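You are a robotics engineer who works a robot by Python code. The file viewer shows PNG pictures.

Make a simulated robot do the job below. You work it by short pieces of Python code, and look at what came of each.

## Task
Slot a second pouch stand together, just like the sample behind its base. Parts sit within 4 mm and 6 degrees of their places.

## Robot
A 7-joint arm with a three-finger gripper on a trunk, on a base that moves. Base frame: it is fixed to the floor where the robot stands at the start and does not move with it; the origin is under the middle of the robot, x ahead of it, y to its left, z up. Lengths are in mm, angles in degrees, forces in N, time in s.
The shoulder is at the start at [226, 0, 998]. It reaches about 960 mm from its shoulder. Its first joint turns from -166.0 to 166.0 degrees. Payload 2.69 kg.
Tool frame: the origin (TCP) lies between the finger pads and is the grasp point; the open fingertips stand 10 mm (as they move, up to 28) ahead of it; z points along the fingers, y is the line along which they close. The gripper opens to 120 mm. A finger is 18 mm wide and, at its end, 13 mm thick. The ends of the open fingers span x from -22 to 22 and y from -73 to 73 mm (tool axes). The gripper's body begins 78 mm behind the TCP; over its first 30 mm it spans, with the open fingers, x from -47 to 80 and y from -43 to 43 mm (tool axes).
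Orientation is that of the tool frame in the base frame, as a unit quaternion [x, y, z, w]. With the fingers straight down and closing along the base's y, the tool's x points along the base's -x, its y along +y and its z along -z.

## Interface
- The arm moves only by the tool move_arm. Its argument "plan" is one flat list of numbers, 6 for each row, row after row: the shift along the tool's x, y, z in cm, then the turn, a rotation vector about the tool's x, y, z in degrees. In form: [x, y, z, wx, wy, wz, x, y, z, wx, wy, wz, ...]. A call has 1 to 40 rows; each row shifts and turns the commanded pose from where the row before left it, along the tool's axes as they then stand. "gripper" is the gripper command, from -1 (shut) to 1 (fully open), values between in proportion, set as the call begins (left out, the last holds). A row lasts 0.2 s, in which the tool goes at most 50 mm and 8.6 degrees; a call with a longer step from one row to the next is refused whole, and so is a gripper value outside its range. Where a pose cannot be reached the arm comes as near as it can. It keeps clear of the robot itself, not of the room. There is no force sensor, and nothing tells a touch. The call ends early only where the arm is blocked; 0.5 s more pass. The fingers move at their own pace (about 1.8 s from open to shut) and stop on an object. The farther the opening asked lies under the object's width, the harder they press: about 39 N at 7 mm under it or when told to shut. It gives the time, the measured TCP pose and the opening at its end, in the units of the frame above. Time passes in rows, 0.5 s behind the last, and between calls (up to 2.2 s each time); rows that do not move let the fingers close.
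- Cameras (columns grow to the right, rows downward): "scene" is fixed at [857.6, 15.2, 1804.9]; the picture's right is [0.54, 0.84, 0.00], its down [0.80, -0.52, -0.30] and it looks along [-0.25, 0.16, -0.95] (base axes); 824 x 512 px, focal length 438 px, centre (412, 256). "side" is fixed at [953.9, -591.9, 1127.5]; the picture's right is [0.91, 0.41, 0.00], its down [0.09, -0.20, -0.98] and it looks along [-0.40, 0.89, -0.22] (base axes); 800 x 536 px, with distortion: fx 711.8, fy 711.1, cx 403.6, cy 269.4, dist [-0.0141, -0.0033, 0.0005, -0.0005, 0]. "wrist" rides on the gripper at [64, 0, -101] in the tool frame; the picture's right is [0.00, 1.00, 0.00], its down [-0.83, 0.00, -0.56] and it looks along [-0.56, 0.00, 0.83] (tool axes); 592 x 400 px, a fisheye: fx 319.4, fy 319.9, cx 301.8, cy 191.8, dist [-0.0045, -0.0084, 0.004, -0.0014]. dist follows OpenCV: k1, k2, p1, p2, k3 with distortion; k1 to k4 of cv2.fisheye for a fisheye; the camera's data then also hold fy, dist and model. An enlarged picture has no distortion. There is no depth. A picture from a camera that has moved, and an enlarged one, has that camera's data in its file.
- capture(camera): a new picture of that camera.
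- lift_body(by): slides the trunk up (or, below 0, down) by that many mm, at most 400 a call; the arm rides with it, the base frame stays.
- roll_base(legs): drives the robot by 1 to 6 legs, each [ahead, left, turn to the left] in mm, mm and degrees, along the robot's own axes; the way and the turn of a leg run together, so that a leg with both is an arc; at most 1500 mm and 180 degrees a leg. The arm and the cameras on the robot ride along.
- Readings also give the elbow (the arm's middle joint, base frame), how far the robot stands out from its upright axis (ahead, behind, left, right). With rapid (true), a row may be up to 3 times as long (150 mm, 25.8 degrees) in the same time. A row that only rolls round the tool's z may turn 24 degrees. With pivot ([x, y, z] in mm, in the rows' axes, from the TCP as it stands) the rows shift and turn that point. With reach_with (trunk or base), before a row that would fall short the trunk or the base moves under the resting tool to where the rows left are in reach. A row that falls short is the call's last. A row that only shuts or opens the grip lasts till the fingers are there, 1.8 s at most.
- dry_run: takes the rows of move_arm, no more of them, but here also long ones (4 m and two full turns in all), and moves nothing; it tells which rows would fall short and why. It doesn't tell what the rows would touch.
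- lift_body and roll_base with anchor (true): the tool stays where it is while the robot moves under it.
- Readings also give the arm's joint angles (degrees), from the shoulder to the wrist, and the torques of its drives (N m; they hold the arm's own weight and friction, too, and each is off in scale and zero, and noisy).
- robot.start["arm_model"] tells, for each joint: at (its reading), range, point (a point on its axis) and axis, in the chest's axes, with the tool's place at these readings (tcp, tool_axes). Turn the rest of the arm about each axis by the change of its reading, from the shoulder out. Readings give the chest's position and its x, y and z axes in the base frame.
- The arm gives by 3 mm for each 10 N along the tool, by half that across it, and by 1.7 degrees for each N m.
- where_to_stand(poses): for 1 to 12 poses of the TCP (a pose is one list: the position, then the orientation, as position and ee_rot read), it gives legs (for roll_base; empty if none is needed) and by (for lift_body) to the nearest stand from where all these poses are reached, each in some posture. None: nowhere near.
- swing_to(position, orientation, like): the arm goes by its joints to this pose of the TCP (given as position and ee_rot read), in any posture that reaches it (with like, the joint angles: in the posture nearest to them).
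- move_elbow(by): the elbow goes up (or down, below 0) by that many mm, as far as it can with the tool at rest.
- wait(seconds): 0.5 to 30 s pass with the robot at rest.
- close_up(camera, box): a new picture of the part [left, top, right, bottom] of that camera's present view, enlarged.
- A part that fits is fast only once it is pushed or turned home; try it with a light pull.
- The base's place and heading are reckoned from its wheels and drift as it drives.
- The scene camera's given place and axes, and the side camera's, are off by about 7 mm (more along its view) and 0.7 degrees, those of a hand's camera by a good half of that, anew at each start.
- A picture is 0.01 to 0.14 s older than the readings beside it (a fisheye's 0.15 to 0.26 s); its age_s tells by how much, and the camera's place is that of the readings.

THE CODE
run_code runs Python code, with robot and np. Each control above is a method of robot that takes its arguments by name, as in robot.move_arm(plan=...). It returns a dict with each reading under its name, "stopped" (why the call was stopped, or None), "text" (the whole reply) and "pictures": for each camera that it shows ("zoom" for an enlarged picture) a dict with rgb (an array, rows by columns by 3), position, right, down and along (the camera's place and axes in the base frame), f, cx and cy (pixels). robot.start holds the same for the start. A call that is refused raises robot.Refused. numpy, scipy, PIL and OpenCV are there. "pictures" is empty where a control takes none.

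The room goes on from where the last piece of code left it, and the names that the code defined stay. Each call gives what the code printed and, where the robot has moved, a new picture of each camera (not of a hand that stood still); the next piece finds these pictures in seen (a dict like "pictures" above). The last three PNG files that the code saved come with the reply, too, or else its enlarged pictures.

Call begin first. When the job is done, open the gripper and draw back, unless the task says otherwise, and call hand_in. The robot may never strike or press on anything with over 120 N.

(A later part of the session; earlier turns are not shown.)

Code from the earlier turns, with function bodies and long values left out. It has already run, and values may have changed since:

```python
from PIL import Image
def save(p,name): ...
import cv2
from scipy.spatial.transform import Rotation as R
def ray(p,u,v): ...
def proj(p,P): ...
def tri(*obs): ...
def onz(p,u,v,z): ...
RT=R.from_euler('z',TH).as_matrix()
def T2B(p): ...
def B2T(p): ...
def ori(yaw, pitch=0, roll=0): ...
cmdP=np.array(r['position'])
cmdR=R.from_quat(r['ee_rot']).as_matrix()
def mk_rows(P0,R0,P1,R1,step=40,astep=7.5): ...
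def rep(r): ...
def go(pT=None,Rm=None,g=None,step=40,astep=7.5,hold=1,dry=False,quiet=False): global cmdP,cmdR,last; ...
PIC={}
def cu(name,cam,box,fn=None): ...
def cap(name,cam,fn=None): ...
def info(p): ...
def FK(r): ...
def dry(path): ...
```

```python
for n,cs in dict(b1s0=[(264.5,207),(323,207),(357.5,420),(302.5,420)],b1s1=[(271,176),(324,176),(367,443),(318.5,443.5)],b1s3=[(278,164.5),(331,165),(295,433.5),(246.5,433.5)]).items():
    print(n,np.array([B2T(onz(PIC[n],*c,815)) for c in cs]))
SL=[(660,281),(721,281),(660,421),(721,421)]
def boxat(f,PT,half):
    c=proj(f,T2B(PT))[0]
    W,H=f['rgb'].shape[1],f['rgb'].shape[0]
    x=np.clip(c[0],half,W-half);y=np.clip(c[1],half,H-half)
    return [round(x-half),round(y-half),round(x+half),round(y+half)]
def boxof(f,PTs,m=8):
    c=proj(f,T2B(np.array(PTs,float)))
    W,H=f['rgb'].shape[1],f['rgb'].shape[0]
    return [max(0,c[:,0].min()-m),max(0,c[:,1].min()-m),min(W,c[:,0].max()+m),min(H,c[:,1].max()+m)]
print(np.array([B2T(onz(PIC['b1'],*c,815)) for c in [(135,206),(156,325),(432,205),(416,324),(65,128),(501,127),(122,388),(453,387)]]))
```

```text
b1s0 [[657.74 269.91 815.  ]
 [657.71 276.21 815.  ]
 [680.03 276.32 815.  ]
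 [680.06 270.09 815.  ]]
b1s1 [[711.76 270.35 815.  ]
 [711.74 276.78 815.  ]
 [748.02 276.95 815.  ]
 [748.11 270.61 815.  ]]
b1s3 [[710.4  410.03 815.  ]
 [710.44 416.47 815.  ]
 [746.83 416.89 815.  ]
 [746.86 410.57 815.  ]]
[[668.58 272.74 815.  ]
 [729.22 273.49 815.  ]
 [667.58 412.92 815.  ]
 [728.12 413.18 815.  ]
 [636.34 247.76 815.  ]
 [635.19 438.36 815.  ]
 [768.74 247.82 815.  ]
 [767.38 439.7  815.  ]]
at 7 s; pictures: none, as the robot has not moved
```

```python
SL=[(668.8,273.1),(729.9,273.7),(667.6,413.0),(728.6,413.5)]
def shoot_base(n):
    f=cap(n+'f','wrist')
    cu(n,'wrist',boxof(f,[(636,248,815),(636,439,815),(768,248,815),(768,439,815)]))
    for i,s in enumerate(SL):
        cu(n+'s%d'%i,'wrist',boxat(f,(s[0],s[1],815),36))
poses={'b2':([680,343,900],ori(185)),'b3':([690,330,920],ori(225)),'b4':([700,320,930],ori(270)),'b5':([700,290,890],ori(270)),'b6':([700,335,920],ori(315)),'b7':([720,343,930],ori(360)),'b8':([715,343,890],ori(360)),'b9':([700,343,940],ori(360,-15))}
for n,(P,Rm) in poses.items():
    r=go(P,Rm,hold=4)
    if r['stopped']: break
    shoot_base(n)
def sheet(names,fn,cols=4,sz=400):
    ims=[cv2.resize(np.asarray(PIC[n]['rgb']).astype(np.uint8),(sz,int(sz*PIC[n]['rgb'].shape[0]/PIC[n]['rgb'].shape[1])),interpolation=cv2.INTER_AREA) for n in names]
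    while len(ims)%cols: ims.append(np.zeros_like(ims[0]))
    Image.fromarray(np.vstack([np.hstack(ims[i:i+cols]) for i in range(0,len(ims),cols)])).save(fn)
sheet(list(poses),'a.png')
```

```text
t 8.3 T [679.14 341.99 900.2 ] err [-0.86 -1.01  0.2 ] rot [-0.13  0.1   0.17] w 119.9 q [-110.7, 101.0, 77.0, 107.9, 75.4, 98.8, 162.8] elb [ 325.19  386.56 1072.9 ] chz 995.5 
t 10.4 T [689.68 330.32 918.4 ] err [-0.32  0.32 -1.6 ] rot [-0.06  0.1  -0.15] w 119.9 q [-109.4, 106.1, 78.0, 106.7, 71.0, 96.5, 121.8] elb [ 335.74  377.55 1102.9 ] chz 995.5 
t 12.5 T [699.81 319.05 930.7 ] err [-0.19 -0.95  0.7 ] rot [-0.16 -0.02 -0.07] w 119.9 q [-108.0, 109.6, 79.3, 105.9, 68.2, 94.5, 76.5] elb [ 343.53  369.08 1124.6 ] chz 996.9 
t 13.8 T [700.76 289.38 888.8 ] err [ 0.76 -0.62 -1.2 ] rot [-0.16 -0.02 -0.07] w 119.9 q [-107.0, 107.5, 82.3, 112.1, 70.9, 90.4, 70.7] elb [ 350.07  373.83 1112.1 ] chz 996.9 
t 15.9 T [698.86 335.39 920.1 ] err [-1.14  0.39  0.1 ] rot [-0.17 -0.19  0.05] w 119.9 q [-108.6, 110.6, 82.1, 104.5, 68.0, 92.4, 34.4] elb [ 339.45  369.61 1127.1 ] chz 996.4 
t 18.0 T [719.85 343.17 930.2 ] err [-0.15  0.17  0.2 ] rot [ 0.03 -0.23 -0.21] w 119.9 q [-105.0, 109.9, 81.7, 99.3, 69.0, 94.7, -9.6] elb [ 359.91  369.82 1124.3 ] chz 998.1 
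t 19.3 T [715.88 342.44 889.7 ] err [ 0.88 -0.56 -0.3 ] rot [ 0.03 -0.23 -0.1 ] w 119.9 q [-106.0, 107.3, 84.6, 102.8, 72.0, 91.4, -10.8] elb [ 355.13  374.41 1110.2 ] chz 998.1 
t 20.8 T [701.55 342.16 939.9 ] err [ 1.55 -0.84 -0.1 ] rot [ 0.04  0.31 -0.09] w 119.9 q [-98.7, 113.2, 86.9, 92.4, 64.7, 106.5, -8.1] elb [ 400.85  358.62 1140.7 ] chz 998.1
at 21 s; pictures: scene, wrist, side, a.png
```

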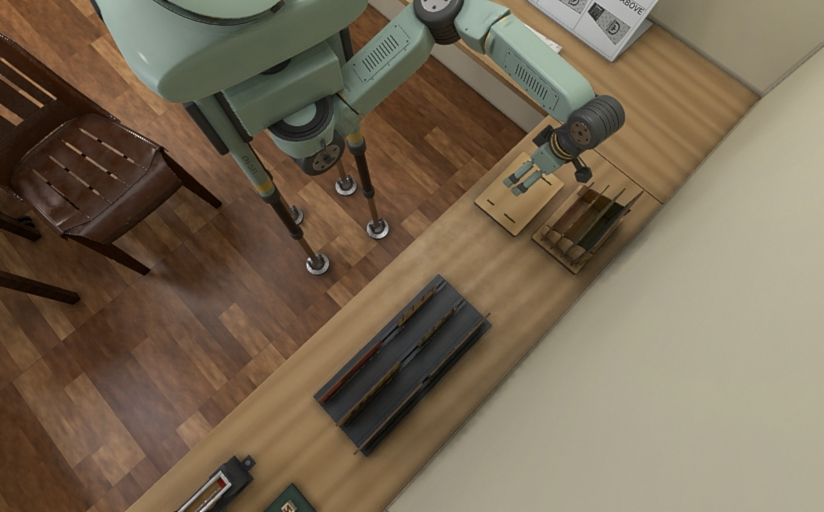

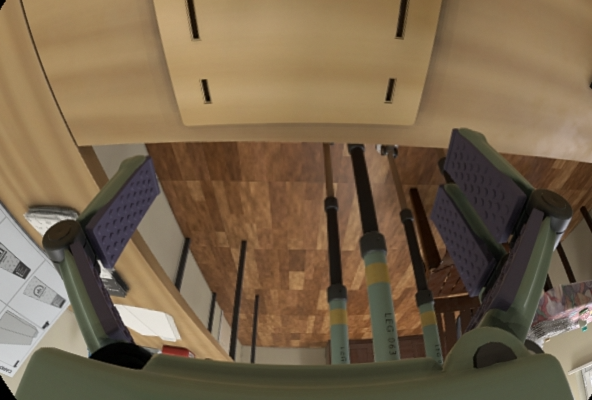

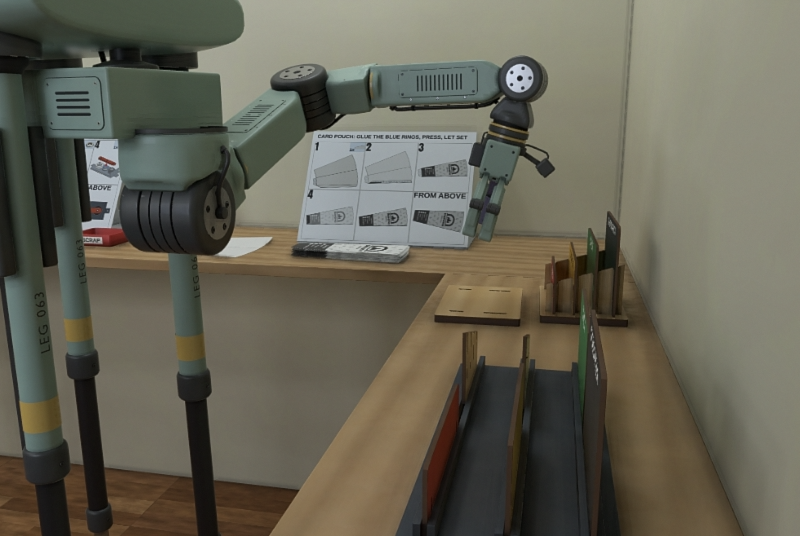

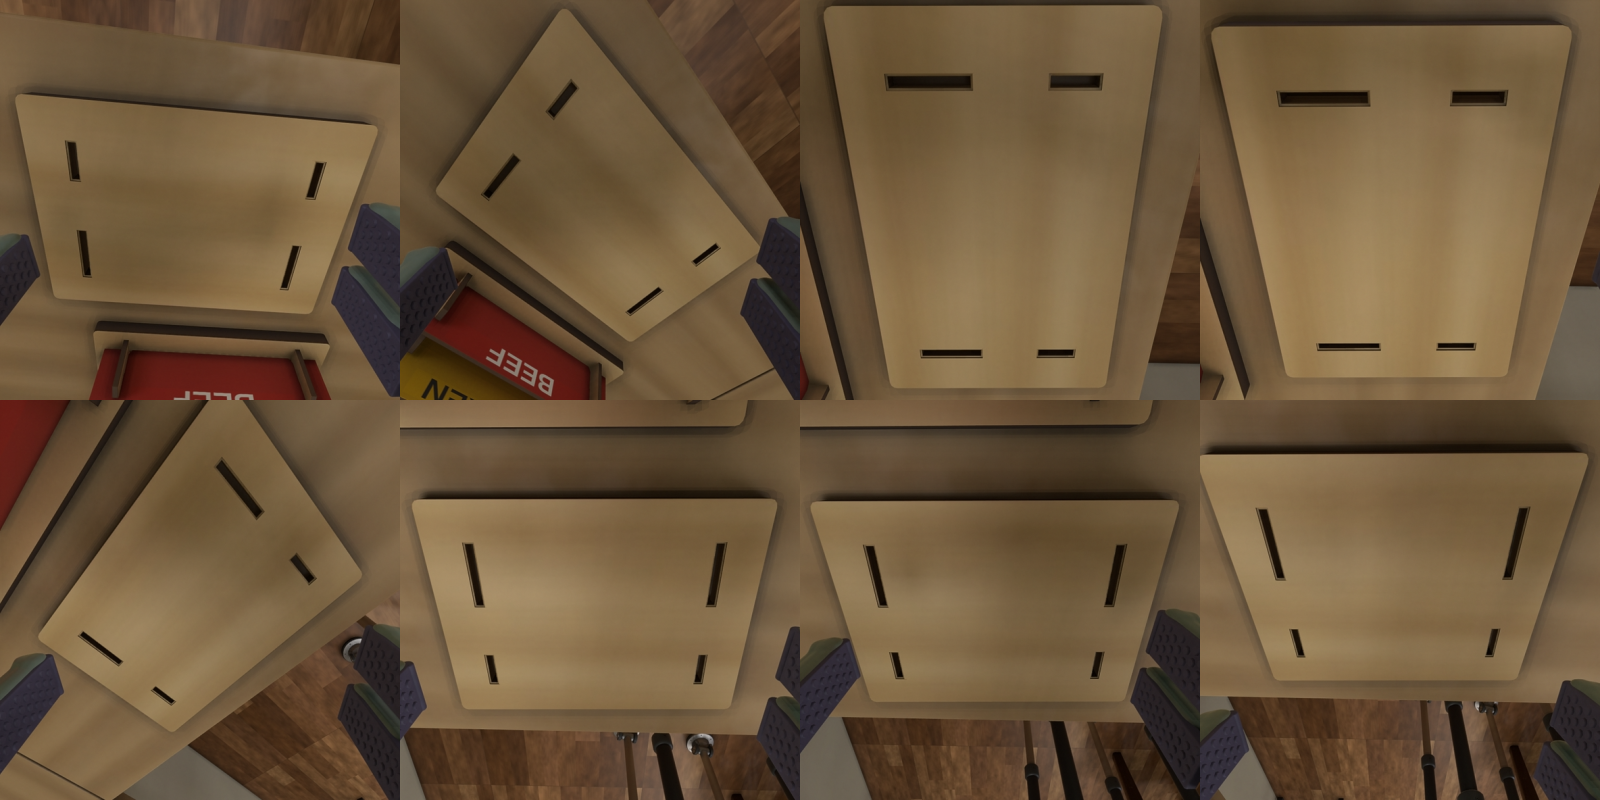

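```python
from scipy import ndimage as ndi
from scipy.optimize import least_squares
def gray(p): 
    return np.asarray(p['rgb']).astype(float)@np.array([.4,.4,.2])
def samp(img,uv):
    return ndi.map_coordinates(img,[uv[...,1],uv[...,0]],order=1,mode='nearest')
def slot_corners(p,i,z=815,c0=None):
    L=22.4 if i%2==0 else 36.4; W=6.4
    g=gray(p); res=0.1
    c0=SL[i] if c0 is None else c0
    us=np.arange(-28,28,res)+c0[0]; vs=np.arange(-12,12,res)+c0[1]
    U,V=np.meshgrid(us,vs,indexing='ij')
    uv=proj(p,T2B(np.c_[U.ravel(),V.ravel(),np.full(U.size,z)])).reshape(U.shape+(2,))
    im=samp(g,uv); bg=np.median(im)
    m=im<0.55*bg
    lab,n=ndi.label(m); sz=ndi.sum(m,lab,range(1,n+1)); k=np.argmax(sz)+1
    cu_,cv_=ndi.center_of_mass(lab==k)
    def edge(prof,xs):
        # prof from outside to inside; first drop
        prof=ndi.gaussian_filter1d(prof,0.6)
        b=np.median(prof[:8]); idx=np.argmax(prof<0.90*b)
        d=-np.gradient(prof); j=max(1,idx-2)+np.argmax(d[max(1,idx-2):idx+3])
        j=min(j,len(d)-2)
        den=d[j-1]-2*d[j]+d[j+1]; o=0.5*(d[j-1]-d[j+1])/den if den<0 else 0
        return np.interp(j+np.clip(o,-.5,.5),np.arange(len(xs)),xs)
    out=[]
    iu,iv=int(round(cu_)),int(round(cv_))
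    hl=int(L/2/res);hw=int(W/2/res)
    def vedge(sg,a,b):
        idx=iv+sg*np.arange(hw+22,hw-15,-1); return edge(im[iu+a:iu+b][:,idx].mean(0),vs[idx])
    def uedge(sg):
        idx=iu+sg*np.arange(hl+22,hl-15,-1); idx=np.clip(idx,0,len(us)-1); return edge(im[idx][:,iv-15:iv+15].mean(1),us[idx])
    u0,u1=uedge(-1),uedge(1)
    pts=[]
    for sg in(-1,1):
        a=vedge(sg,-hl+20,-10);b=vedge(sg,10,hl-20)
        ua=us[iu]+res*(-hl+10)/2;ub=us[iu]+res*(hl-10)/2
        f=lambda u:a+(b-a)*(u-ua)/(ub-ua)
        pts+=[(u0,f(u0),z),(u1,f(u1),z)]
    pts=np.array(pts)
    return pts,proj(p,T2B(pts))
OBS={}
views=['b%d'%i for i in range(1,10)]
for n in views:
    s=''
    for i in range(4):
        pts,uv=slot_corners(PIC[n+'s%d'%i],i)
        OBS[n,i]=uv
        s+=' | %.1f %.1f L%.2f W%.2f'%(pts[:,0].mean(),pts[:,1].mean(),pts[1,0]-pts[0,0],(pts[2:,1]-pts[:2,1]).mean())
    print(n,s)
```

```text
b1  | 668.9 273.1 L22.47 W6.31 | 729.9 273.5 L36.45 W6.32 | 667.6 412.8 L22.60 W6.41 | 728.6 413.4 L36.52 W6.38
b2  | 668.7 273.3 L22.52 W6.32 | 729.9 273.8 L36.53 W6.33 | 667.4 413.4 L22.65 W6.38 | 728.7 414.1 L36.50 W6.36
b3  | 670.3 273.2 L22.45 W6.36 | 731.4 273.7 L36.51 W6.36 | 669.1 413.5 L22.64 W6.21 | 730.3 414.2 L36.73 W6.17
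b4  | 670.9 274.3 L22.40 W6.38 | 731.7 274.9 L36.38 W6.34 | 669.5 414.3 L22.46 W6.22 | 730.4 414.8 L36.58 W6.25
b5  | 671.6 274.2 L22.31 W6.30 | 732.2 274.8 L36.22 W6.29 | 670.2 413.9 L22.37 W6.20 | 731.0 414.4 L36.42 W6.22
b6  | 670.8 276.5 L22.31 W6.32 | 736.7 273.0 L40.36 W8.29 | 669.2 416.0 L22.37 W6.14 | 730.0 416.5 L36.32 W6.15
b7  | 668.6 276.2 L22.11 W6.32 | 729.6 276.9 L36.25 W6.30 | 667.2 415.6 L22.03 W6.39 | 728.1 416.2 L36.32 W6.35
b8  | 669.7 276.3 L22.12 W6.11 | 730.6 277.0 L36.22 W6.28 | 668.6 415.6 L22.11 W6.35 | 729.3 416.1 L36.20 W6.29
b9  | 669.5 277.2 L22.02 W6.27 | 734.4 278.1 L39.10 W6.65 | 668.2 416.1 L21.96 W6.34 | 733.4 416.6 L39.36 W6.51
at 21 s; pictures: none, as the robot has not moved
```

```python
for k in [('b6',1),('b9',1),('b9',3)]: OBS.pop(k,None)
def slot_model(i):
    L=22.35 if i%2==0 else 36.35; W=6.33
    cu_=-30.5 if i%2==0 else 30.5; cv_=-70 if i<2 else 70
    return np.array([(cu_-L/2,cv_-W/2,0),(cu_+L/2,cv_-W/2,0),(cu_-L/2,cv_+W/2,0),(cu_+L/2,cv_+W/2,0)])
def H(P,Rm):
    M=np.eye(4);M[:3,:3]=Rm;M[:3,3]=P;return M
def Hv(x): return H(x[:3],R.from_rotvec(np.radians(x[3:6])).as_matrix())
def vH(M): return np.r_[M[:3,3],np.degrees(R.from_matrix(M[:3,:3]).as_rotvec())]
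inv=np.linalg.inv
HT=H(np.zeros(3),RT)  # table->base
def camH(p):  # given camera pose in table frame
    Rm=np.array([p['right'],p['down'],p['along']]).T
    return inv(HT)@H(p['position'],R.from_matrix(Rm).as_matrix())
def ap(M,X): return np.atleast_2d(X)@M[:3,:3].T+M[:3,3]
def pj(p,C,X):  # C camera pose in X's frame
    c=ap(inv(C),X)
    if p.get('model')=='fisheye':
        K=np.array([[p['f'],0,p['cx']],[0,p['fy'],p['cy']],[0,0,1.]])
        return cv2.fisheye.projectPoints(c[None],np.zeros(3),np.zeros(3),K,np.array(p['dist'],float))[0].reshape(-1,2)
    return np.c_[p['f']*c[:,0]/c[:,2]+p['cx'],p['f']*c[:,1]/c[:,2]+p['cy']]
B0=Hv([699.5,344.8,815,0,0,0.55])
CB={}
for n in views:
    C0=inv(B0)@camH(PIC[n])
    def f(x): return np.concatenate([((pj(PIC[n+'s%d'%i],C0@Hv(x),slot_model(i))-OBS[n,i])).ravel() for i in range(4) if (n,i) in OBS])
    s=least_squares(f,np.zeros(6),loss='soft_l1');CB[n]=C0@Hv(s.x)
    print(n,s.x,'rms',np.sqrt(np.mean(s.fun**2)))
def toolH(p,src):
    if src=='cmd': return inv(HT)@H(p['cmdP'],p['cmdR'])
    if src=='read': return inv(HT)@H(p['read']['position'],R.from_quat(p['read']['ee_rot']).as_matrix())
    if src=='fk':
        P,Rm=FK(p['read']);return inv(HT)@H(P+np.array([224.5,108,p['read']['chest position'][2]]),R.from_euler('z',0.0021).as_matrix()@Rm)
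    if src=='cam': return camH(p)@inv(X0)
al=np.array([-0.5557,0,0.8314]);rt=np.array([0,1.,0]);X0=H([64,0,-101],R.from_matrix(np.array([rt,np.cross(al,rt),al]).T).as_matrix())
HE={}
for src in['cmd','read','fk','cam']:
    def f(x):
        B=B0@Hv([x[6],x[7],x[8],x[10],x[11],x[9]]);X=X0@Hv(x[:6]);o=[]
        for n in views[:-1]:
            E=inv(toolH(PIC[n],src))@B@CB[n]@inv(X)
            o.append(vH(E)*[1,1,1,5,5,5])
        return np.r_[np.concatenate(o),x[:3]/4,x[3:6]/0.5,x[10:]*10]
    s=least_squares(f,np.zeros(12));HE[src]=s.x
    print(src,'X',vH(X0@Hv(s.x[:6]))[:3],s.x[3:6],'B',s.x[6:]);print(s.fun[:48].reshape(-1,6)/[1,1,1,5,5,5])
```

```text
b1 [ 1.97  2.14  0.59  0.31 -0.07 -0.05] rms 0.5722720480874345
b2 [ 1.16  1.58  1.03  0.25 -0.01 -0.05] rms 0.683356488085115
b3 [ 1.24  1.18  0.91  0.26  0.04 -0.  ] rms 0.6647085089141018
b4 [ 1.38  0.72  0.09  0.11 -0.05 -0.04] rms 0.5883367703895468
b5 [ 1.95  0.88 -0.55  0.12 -0.05 -0.04] rms 0.5606411693332789
b6 [ 2.79  0.41 -0.97  0.18 -0.23 -0.03] rms 0.5357399427723016
b7 [ 1.83  0.43 -1.29  0.27 -0.09  0.02] rms 0.8273484186129736
b8 [ 2.04  0.87 -0.91  0.18 -0.13 -0.06] rms 1.3373739384698828
b9 [ 2.02 -1.81 -2.73 -0.59  0.04  0.  ] rms 0.4904286042158944
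cmd X [  64.24    1.93 -100.98] [ 0.16 -0.1   0.07] B [-0.09  0.51 -1.44 -0.45 -0.04 -0.06]
[[-0.    0.47 -0.46  0.03  0.03  0.09]
 [ 0.19 -0.2  -0.11 -0.03  0.1   0.22]
 [-0.43 -0.1   0.89  0.01  0.05 -0.19]
 [-0.24  0.13 -0.2  -0.   -0.03 -0.09]
 [ 0.83 -0.76  1.04 -0.01 -0.05 -0.03]
 [-0.57  0.94  0.   -0.08 -0.08  0.11]
 [ 0.12 -0.66 -0.65  0.05  0.03 -0.09]
 [ 0.11  0.29 -0.53  0.05 -0.01 -0.01]]
read X [  63.81    1.71 -100.98] [ 0.22 -0.06 -0.06] B [-0.41  0.52 -1.67 -0.26 -0.04  0.03]
[[ 0.07 -0.67  0.27 -0.01  0.06  0.01]
 [-0.26  0.84  0.23  0.06  0.03  0.  ]
 [-0.02 -0.34 -0.56 -0.04 -0.05 -0.08]
 [-0.88  0.13  0.67  0.03 -0.07 -0.07]
 [ 0.52  0.16  0.    0.02 -0.09  0.  ]
 [ 0.74  0.62  0.27 -0.01 -0.02  0.02]
 [ 0.47 -0.43 -0.25 -0.01  0.1   0.07]
 [-0.64 -0.19 -0.63 -0.02  0.06  0.04]]
fk X [  63.77    1.9  -100.98] [ 0.21 -0.06 -0.04] B [ 0.76 -0.13 -1.98 -0.3  -0.03  0.  ]
[[ 0.13  0.16 -0.1   0.02  0.11  0.01]
 [ 0.11  0.19  0.25 -0.03  0.03 -0.07]
 [ 0.06 -0.44 -0.08 -0.01 -0.03  0.02]
 [-0.42 -0.12 -0.75  0.02 -0.04 -0.1 ]
 [-0.09 -0.08 -0.8   0.   -0.11  0.02]
 [ 0.29  0.47 -1.05  0.11  0.01  0.05]
 [ 0.14 -0.02  0.91 -0.03  0.07 -0.  ]
 [-0.24 -0.03  1.64 -0.06  0.    0.06]]
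cam X [  63.13    1.96 -100.98] [ 0.22 -0.02 -0.13] B [-0.75  0.14 -0.72  0.11 -0.04 -0.01]
[[-0.27  0.12  0.11  0.04  0.07 -0.02]
 [-0.22 -0.56  0.72 -0.01  0.01 -0.05]
 [-0.15  0.07  0.85 -0.08  0.06 -0.04]
 [-0.18  0.08  0.24 -0.   -0.07 -0.02]
 [ 0.07  0.58 -0.39 -0.   -0.07 -0.02]
 [ 0.32  0.77 -0.38  0.11 -0.    0.09]
 [ 0.55 -0.55 -0.55 -0.06  0.07  0.05]
 [-0.17 -0.38 -0.59  0.02 -0.02  0.01]]
at 21 s; pictures: none, as the robot has not moved
```

```python
XC=X0@Hv([0,0,0,0.2,-0.06,0]);XC[:3,3]=[63.85,1.87,-101]
go([690,330,990],ori(300))
go([660,100,990],ori(180))
def shoot(n,sets):
    f=cap(n+'f','wrist')
    for k,pts in sets.items(): cu(n+k,'wrist',boxof(f,pts,m=6))
def rect(u,v0,v1,z0,z1): return [(u,v0,z0),(u,v1,z0),(u,v0,z1),(u,v1,z1)]
S1={'c1':rect(718,-95,35,820,890),'c2':rect(780,-95,35,820,890),'sp':rect(842,-140,50,820,925)}
S2={'be':rect(717,-330,-145,815,870),'ch':rect(779,-330,-145,815,896),'sh':rect(840,-330,-145,820,952)}
for n,P,S in [('r2',[660,-30,890],S1),('r3',[715,-35,950],S1),('r4',[715,-235,975],S2),('r5',[660,-235,900],S2)]:
    if n=='r4': go([700,-35,975])
    if n=='r5': go([660,-235,975])
    r=go(P,ori(180),hold=4)
    if r['stopped']: break
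    shoot(n,S)
sheet(['r2c1','r2c2','r2sp','r3c1','r3c2','r3sp'],'a.png',cols=3,sz=592)
sheet(['r5be','r5ch','r5sh','r4be','r4ch','r4sh'],'b.png',cols=3,sz=592)
```

```text
t 23.1 T [689.52 331.39 991.4 ] err [-0.48  1.39  1.4 ] rot [-0.06  0.15  0.03] w 119.9 q [-107.3, 107.5, 69.9, 100.7, 68.2, 105.5, 47.7] elb [ 346.29  373.47 1118.7 ] chz 998.6 
t 26.9 T [659.96  99.8  990.9 ] err [-0.04 -0.2   0.9 ] rot [-0.1  -0.13  0.14] w 119.9 q [-91.6, 105.7, 58.5, 124.6, 58.4, 105.2, 125.4] elb [ 434.6   359.04 1113.  ] chz 998.7 
t 28.8 T [659.35 -29.58 890.1 ] err [-0.65  0.42  0.1 ] rot [ 0.    0.   -0.21] w 119.9 q [-73.5, 108.2, 73.7, 133.5, 65.9, 88.8, 104.5] elb [ 533.98  311.16 1117.4 ] chz 997.0 
t 30.3 T [714.61 -35.15 949.9 ] err [-0.39 -0.15 -0.1 ] rot [ 0.    0.   -0.21] w 119.9 q [-68.6, 111.6, 71.4, 119.4, 62.2, 94.5, 111.4] elb [ 555.36  286.41 1140.7 ] chz 997.7 
t 31.2 T [700.34 -35.14 975.1 ] err [ 0.34 -0.14  0.1 ] rot [ 0.    0.   -0.21] w 119.9 q [-69.8, 113.0, 67.3, 119.6, 58.9, 96.6, 110.5] elb [ 543.89  287.42 1154.5 ] chz 997.7 
t 33.3 T [ 713.36 -237.05  973.8 ] err [-1.64 -2.05 -1.2 ] rot [ 0.    0.   -0.21] w 119.9 q [-33.9, 113.8, 76.6, 102.4, 63.8, 96.9, 93.9] elb [ 656.09  116.81 1151.1 ] chz 996.9 
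t 34.4 T [ 658.59 -236.    973.7 ] err [-1.41 -1.   -1.3 ] rot [ 0.    0.   -0.21] w 119.9 q [-34.2, 112.3, 71.7, 110.9, 62.6, 97.9, 84.6] elb [ 657.64  118.6  1144.5 ] chz 996.6 
t 35.6 T [ 657.72 -232.21  900.1 ] err [-2.28  2.79  0.1 ] rot [ 0.    0.   -0.21] w 119.9 q [-34.8, 107.3, 78.6, 117.0, 69.5, 92.0, 82.6] elb [ 668.81  127.01 1111.9 ] chz 996.6
at 36 s; pictures: scene, wrist, side, a.png, b.png
```

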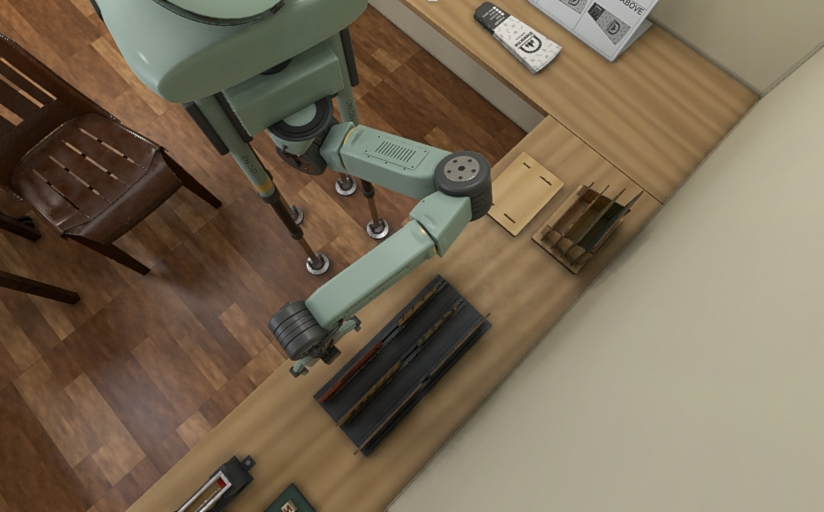

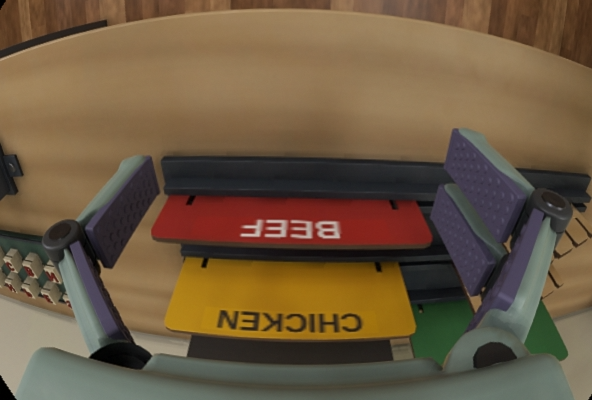

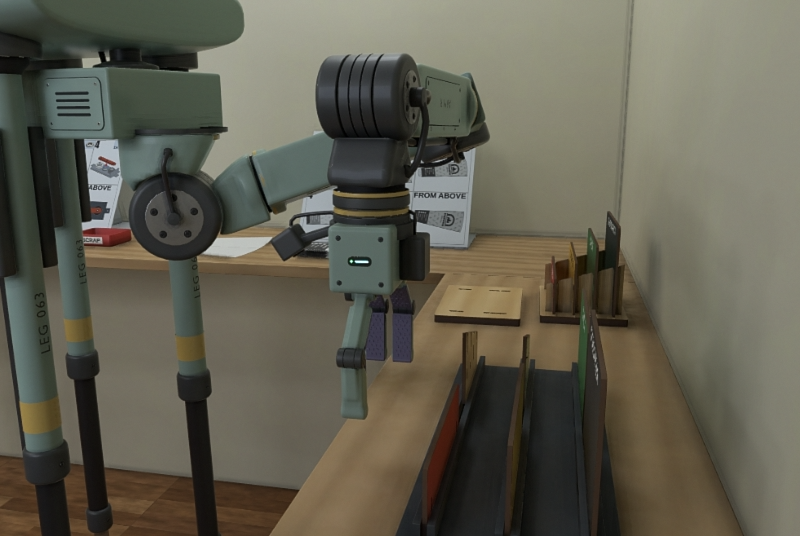

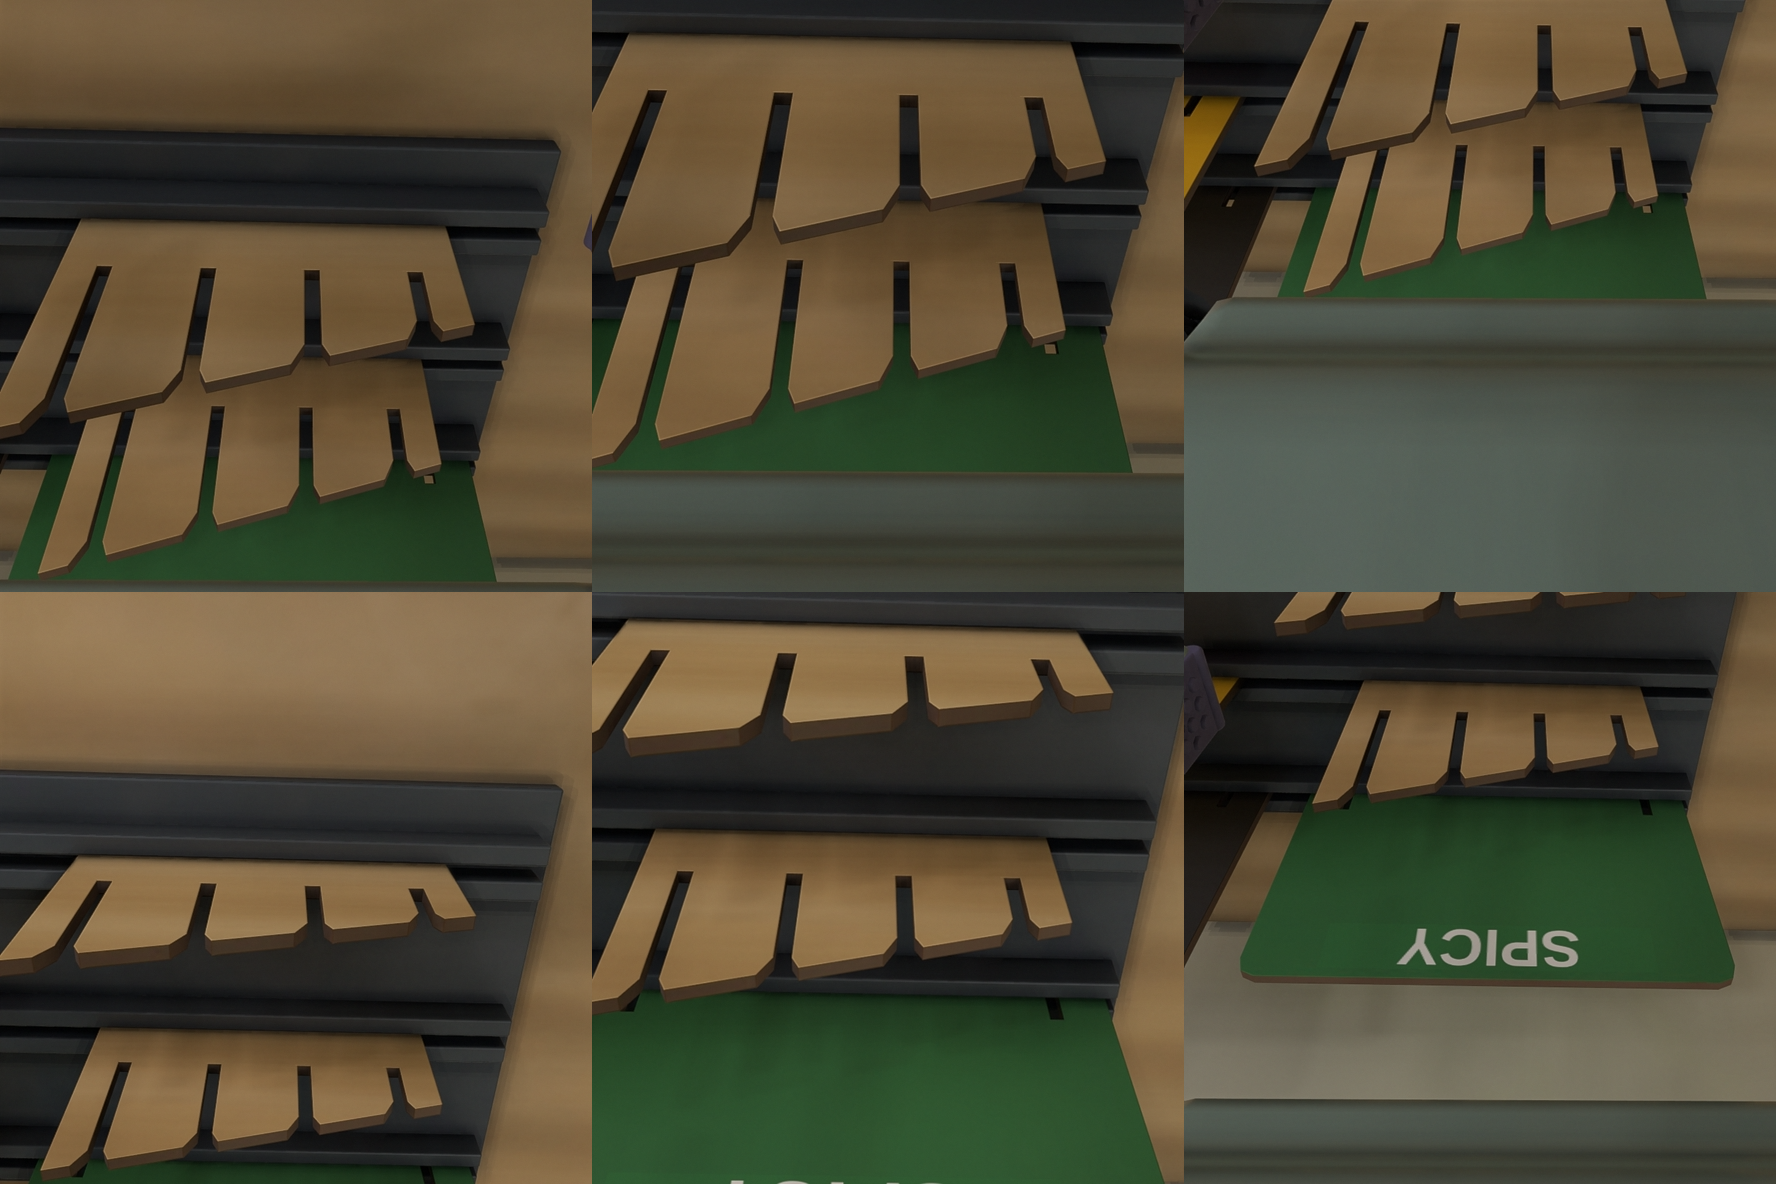

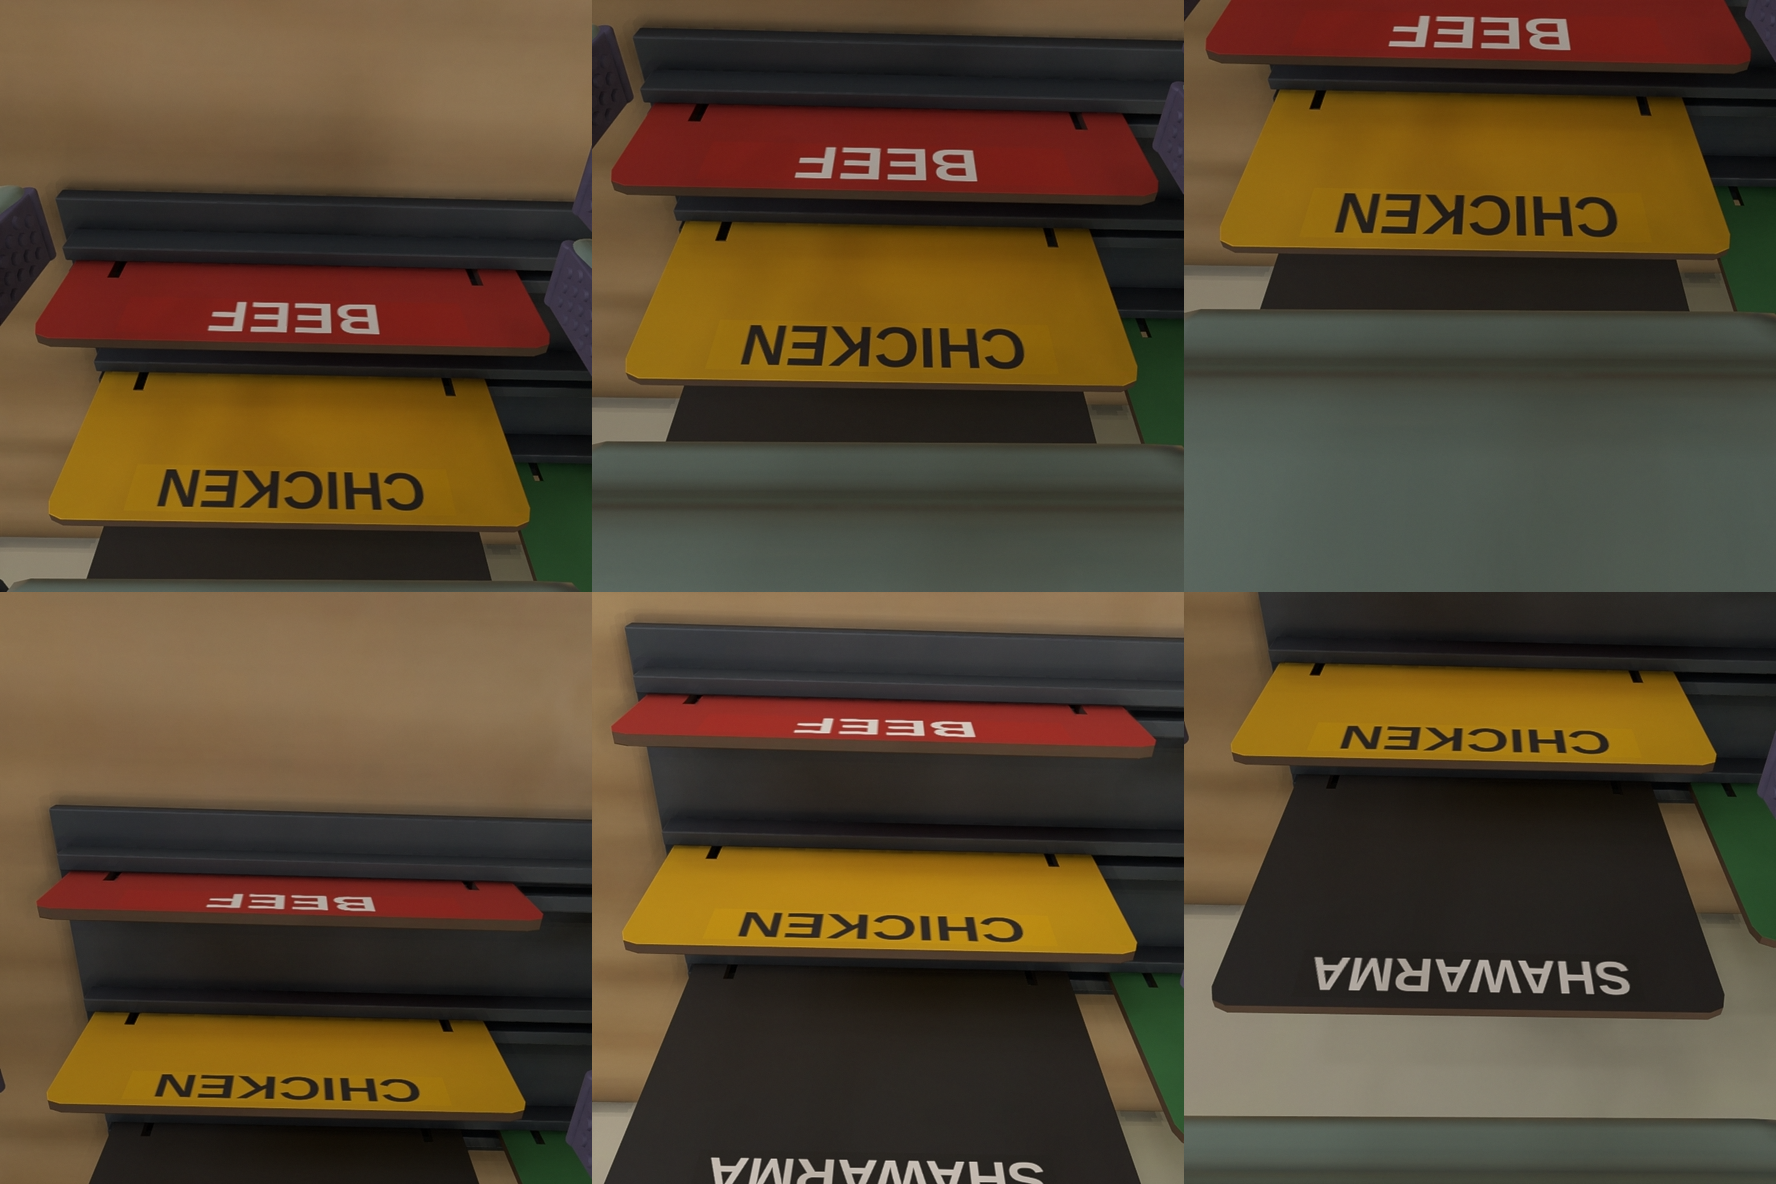

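```python
def bestT(p):
    Hs={s:toolH(p,s) for s in['cmd','read','fk']}
    Pf=Hs['fk'][:3,3]-[0.85,-0.64,-0.5];Pr=Hs['read'][:3,3]+[0.3,0,0.2];Pc=Hs['cmd'][:3,3]
    P=0.5*Pf+0.25*Pc+0.25*Pr;P[2]=0.3*Pf[2]+0.4*Pc[2]+0.3*Pr[2]
    Rm=R.from_matrix([Hs['fk'][:3,:3],Hs['read'][:3,:3]]).mean().as_matrix()
    return H(P,Rm)
def bestC(p): return bestT(p)@XC
def rayC(p,C,u,v):
    d=C[:3,:3]@np.array([(u-p['cx'])/p['f'],(v-p['cy'])/p['f'],1]);return C[:3,3],d/np.linalg.norm(d)
def tri2(*obs):
    A=np.zeros((3,3));b=np.zeros(3);rs=[]
    for n,u,v in obs:
        p=PIC[n];o,d=rayC(p,bestC(p),u%592,v%592);M=np.eye(3)-np.outer(d,d);A+=M;b+=M@o;rs.append((o,M))
    X=np.linalg.solve(A,b)
    return X,np.array([np.linalg.norm(M@(X-o)) for o,M in rs])
for a,b in [((104.5,266.5),(104.5,881)),((208.5,268),(208.5,884)),((311.5,270),(312.5,886)),((415.5,272),(416.5,889)),((473,325),(475,915))]:
    print('c1',*tri2(('r2c1',*a),('r3c1',*b)))
for a,b in [((794.5,260),(794,874)),((901.5,262),(903.5,876)),((1007.5,264),(1012,878.5)),((1065,331),(1071,922))]:
    print('c2',*tri2(('r2c2',*a),('r3c2',*b)))
for a,b in [((113.5,277),(109.5,880)),((477,285),(473.5,889.5)),((36,327),(38,903)),((549,340),(543,912))]:
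    print('be',*tri2(('r5be',*a),('r4be',*b)))
for a,b in [((720.5,240),(711,859)),((1053,246.5),(1054,866.5)),((625,372),(623,938)),((1137,372),(1137,944))]:
    print('ch',*tri2(('r5ch',*a),('r4ch',*b)))
for n in ['r2f','r3f','r4f','r5f']:
    print(n,[toolH(PIC[n],s)[:3,3] for s in['cmd','read','fk','cam']])
```

```text
c1 [719.43 -84.34 847.07] [0.07 0.07]
c1 [720.43 -54.71 846.43] [0.02 0.02]
c1 [720.8  -24.91 846.75] [0.09 0.09]
c1 [721.68   5.16 846.47] [0.01 0.01]
c1 [721.23  17.23 867.89] [0.07 0.07]
c2 [781.88 -56.21 846.59] [0.09 0.09]
c2 [782.23 -26.2  846.9 ] [0.05 0.05]
c2 [782.9    3.58 846.96] [0.03 0.03]
c2 [782.39  15.97 868.01] [0.03 0.03]
be [ 716.48 -307.45  833.22] [0.23 0.23]
be [ 719.57 -167.61  833.47] [0.34 0.34]
be [ 716.4  -324.69  862.14] [0.27 0.27]
be [ 717.61 -152.09  866.52] [0.49 0.49]
ch [ 779.52 -309.48  832.17] [0.22 0.22]
ch [ 781.97 -168.79  833.1 ] [0.31 0.31]
ch [ 777.6  -324.88  891.83] [0.25 0.25]
ch [ 781.06 -151.97  889.45] [0.48 0.48]
r2f [array([660., -30., 890.]), array([659.35, -29.58, 890.1 ]), array([659.49, -29.64, 890.13]), array([658.45, -29.39, 890.46])]
r3f [array([715., -35., 950.]), array([714.61, -35.15, 949.9 ]), array([715.33, -34.89, 949.68]), array([713.78, -32.88, 952.43])]
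r4f [array([ 715., -235.,  975.]), array([ 713.36, -237.05,  973.8 ]), array([ 714.4 , -235.97,  973.1 ]), array([ 714.06, -236.49,  975.3 ])]
r5f [array([ 660., -235.,  900.]), array([ 657.72, -232.21,  900.1 ]), array([ 657.99, -233.35,  899.2 ]), array([ 658.57, -233.13,  900.81])]
at 36 s; pictures: none, as the robot has not moved
```

```python
go([660,-235,960])
go([690,-40,980],ori(225))
r=go([722.6,-39.7,960],ori(268.9),hold=3)
r=go(g=-1,hold=10)
f=cap('g0f','wrist')
cu('g0','wrist',[230,110,390,270],'a.png')
s=cap('g0sf','side')
cu('g0s','side',boxof(s,[(640,-40,860),(810,-40,1080)]),'b.png')
```

```text
t 36.6 T [ 658.91 -234.64  962.1 ] err [-1.09  0.36  2.1 ] rot [ 0.    0.   -0.21] w 119.9 q [-34.4, 111.1, 72.6, 112.0, 63.8, 97.1, 84.3] elb [ 660.45  123.7  1138.3 ] chz 996.6 
t 38.2 T [689.93 -37.56 981.  ] err [-0.07  2.44  1.  ] rot [ 0.06 -0.1  -0.15] w 119.9 q [-68.7, 110.9, 64.8, 120.7, 59.1, 99.3, 62.7] elb [ 552.03  286.67 1141.5 ] chz 997.0 
t 40.1 T [722.42 -37.78 961.  ] err [-0.18  1.92  1.  ] rot [-0.14 -0.18  0.13] w 119.9 q [-66.9, 111.6, 70.7, 116.9, 61.8, 96.4, 23.1] elb [ 560.07  278.35 1144.1 ] chz 996.5 
t 44.1 T [722.32 -37.75 961.1 ] err [-0.28  1.95  1.1 ] rot [-0.14 -0.18  0.29] w 0.1 q [-66.9, 111.6, 70.7, 116.9, 61.8, 96.4, 23.1] elb [ 560.07  278.35 1144.1 ] chz 996.5
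at 44 s; pictures: scene, wrist, side, a.png, b.png
```

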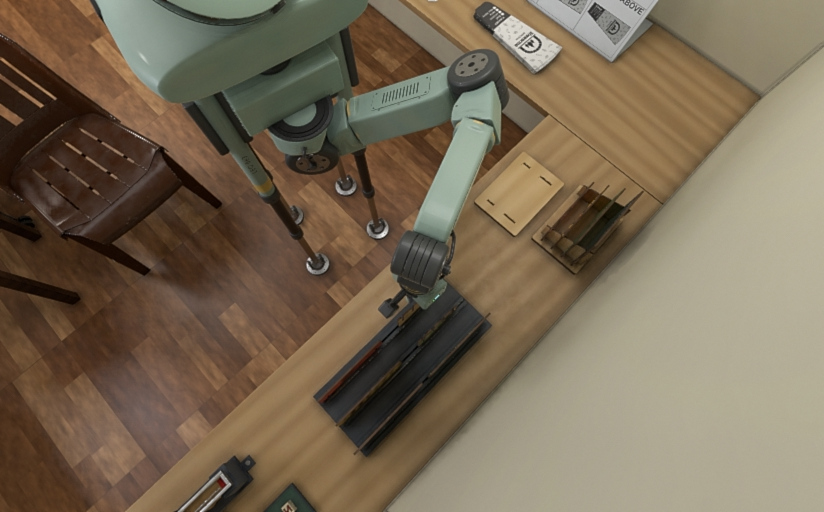

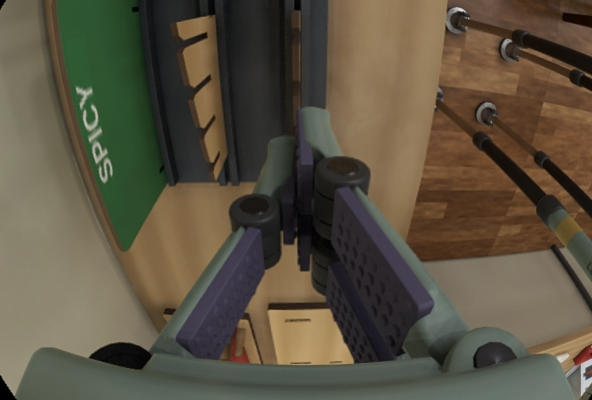

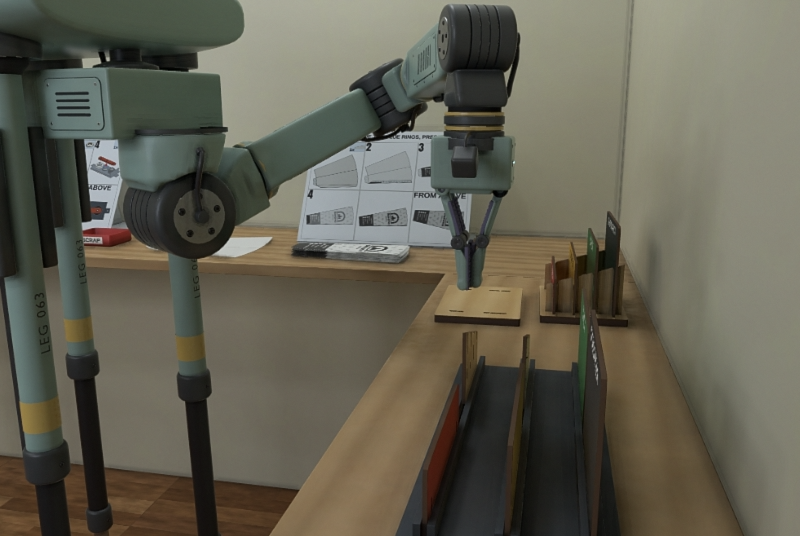

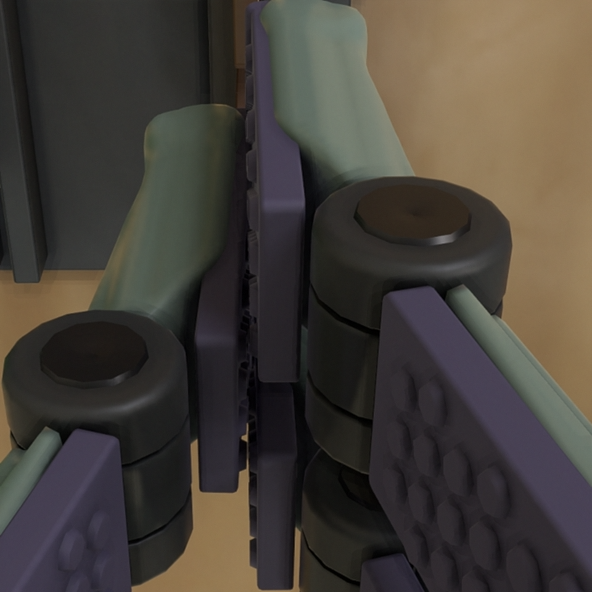

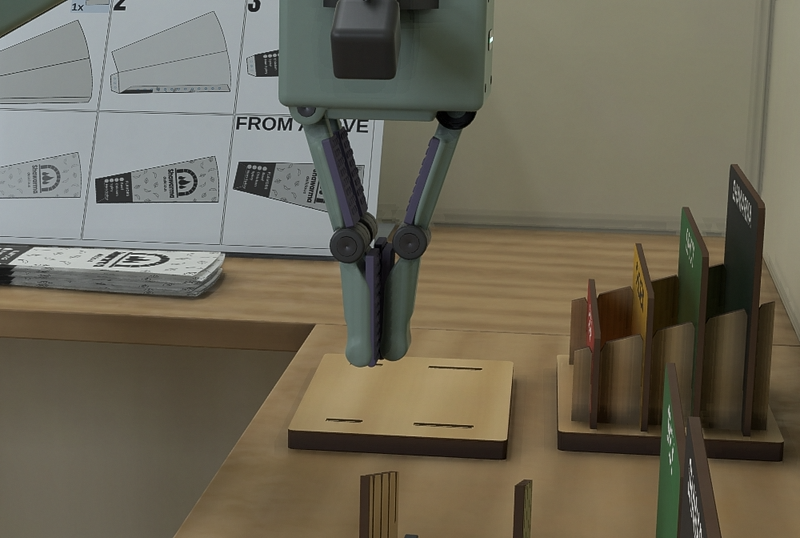

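```python
r=go([722.6,-39.7,930],g=-0.5,hold=5)
f=cap('g1f','wrist')
p=cu('g1','wrist',[200,0,400,230],'a.png')
def rectify(p,C,o,ex,ey,xr,yr,res=0.2):
    xs=np.arange(xr[0],xr[1],res);ys=np.arange(yr[1],yr[0],-res)
    X,Y=np.meshgrid(xs,ys)
    P=np.array(o)+X.reshape(-1,1)*np.array(ex)+Y.reshape(-1,1)*np.array(ey)
    uv=pj(p,C,P).reshape(X.shape+(2,)).astype(np.float32)
    im=cv2.remap(np.asarray(p['rgb']).astype(np.uint8),uv[...,0],uv[...,1],cv2.INTER_CUBIC)
    return im
def grid(im,xr,yr,res,st=10):
    im=im.copy()
    for x in np.arange(np.ceil(xr[0]/st)*st,xr[1],st):
        i=int(round((x-xr[0])/res));im[::4,min(i,im.shape[1]-1)]=(0,255,255);cv2.putText(im,'%d'%x,(i+2,12),0,0.4,(255,255,255),1)
    for y in np.arange(np.ceil(yr[0]/st)*st,yr[1],st):
        i=int(round((yr[1]-y)/res));im[min(i,im.shape[0]-1),::4]=(0,255,255);cv2.putText(im,'%d'%y,(2,i-2),0,0.4,(255,255,255),1)
    return im
a=np.radians(-1.1);ev=np.array([-np.sin(a),np.cos(a),0]);eu=np.array([np.cos(a),np.sin(a),0])
p=PIC['r2c1'];im=rectify(p,bestC(p),[720.6,-39.7,0],-ev,[0,0,1],(-70,70),(810,905),0.15)
Image.fromarray(grid(im,(-70,70),(810,905),0.15)).save('b.png')
p=PIC['r2sp'];im=rectify(p,bestC(p),[720.6,-39.7,0],-ev,[0,0,1],(-70,70),(810,905),0.15)
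Image.fromarray(grid(im,(-70,70),(810,905),0.15)).save('c.png')
```

```text
t 45.4 T [721.34 -38.45 929.6 ] err [-1.26  1.25 -0.4 ] rot [-0.14 -0.18  0.29] w 30.1 q [-67.0, 109.7, 73.7, 119.4, 64.7, 93.9, 22.3] elb [ 564.37  281.87 1126.9 ] chz 996.5
at 45 s; pictures: scene, wrist, side, a.png, b.png, c.png
```

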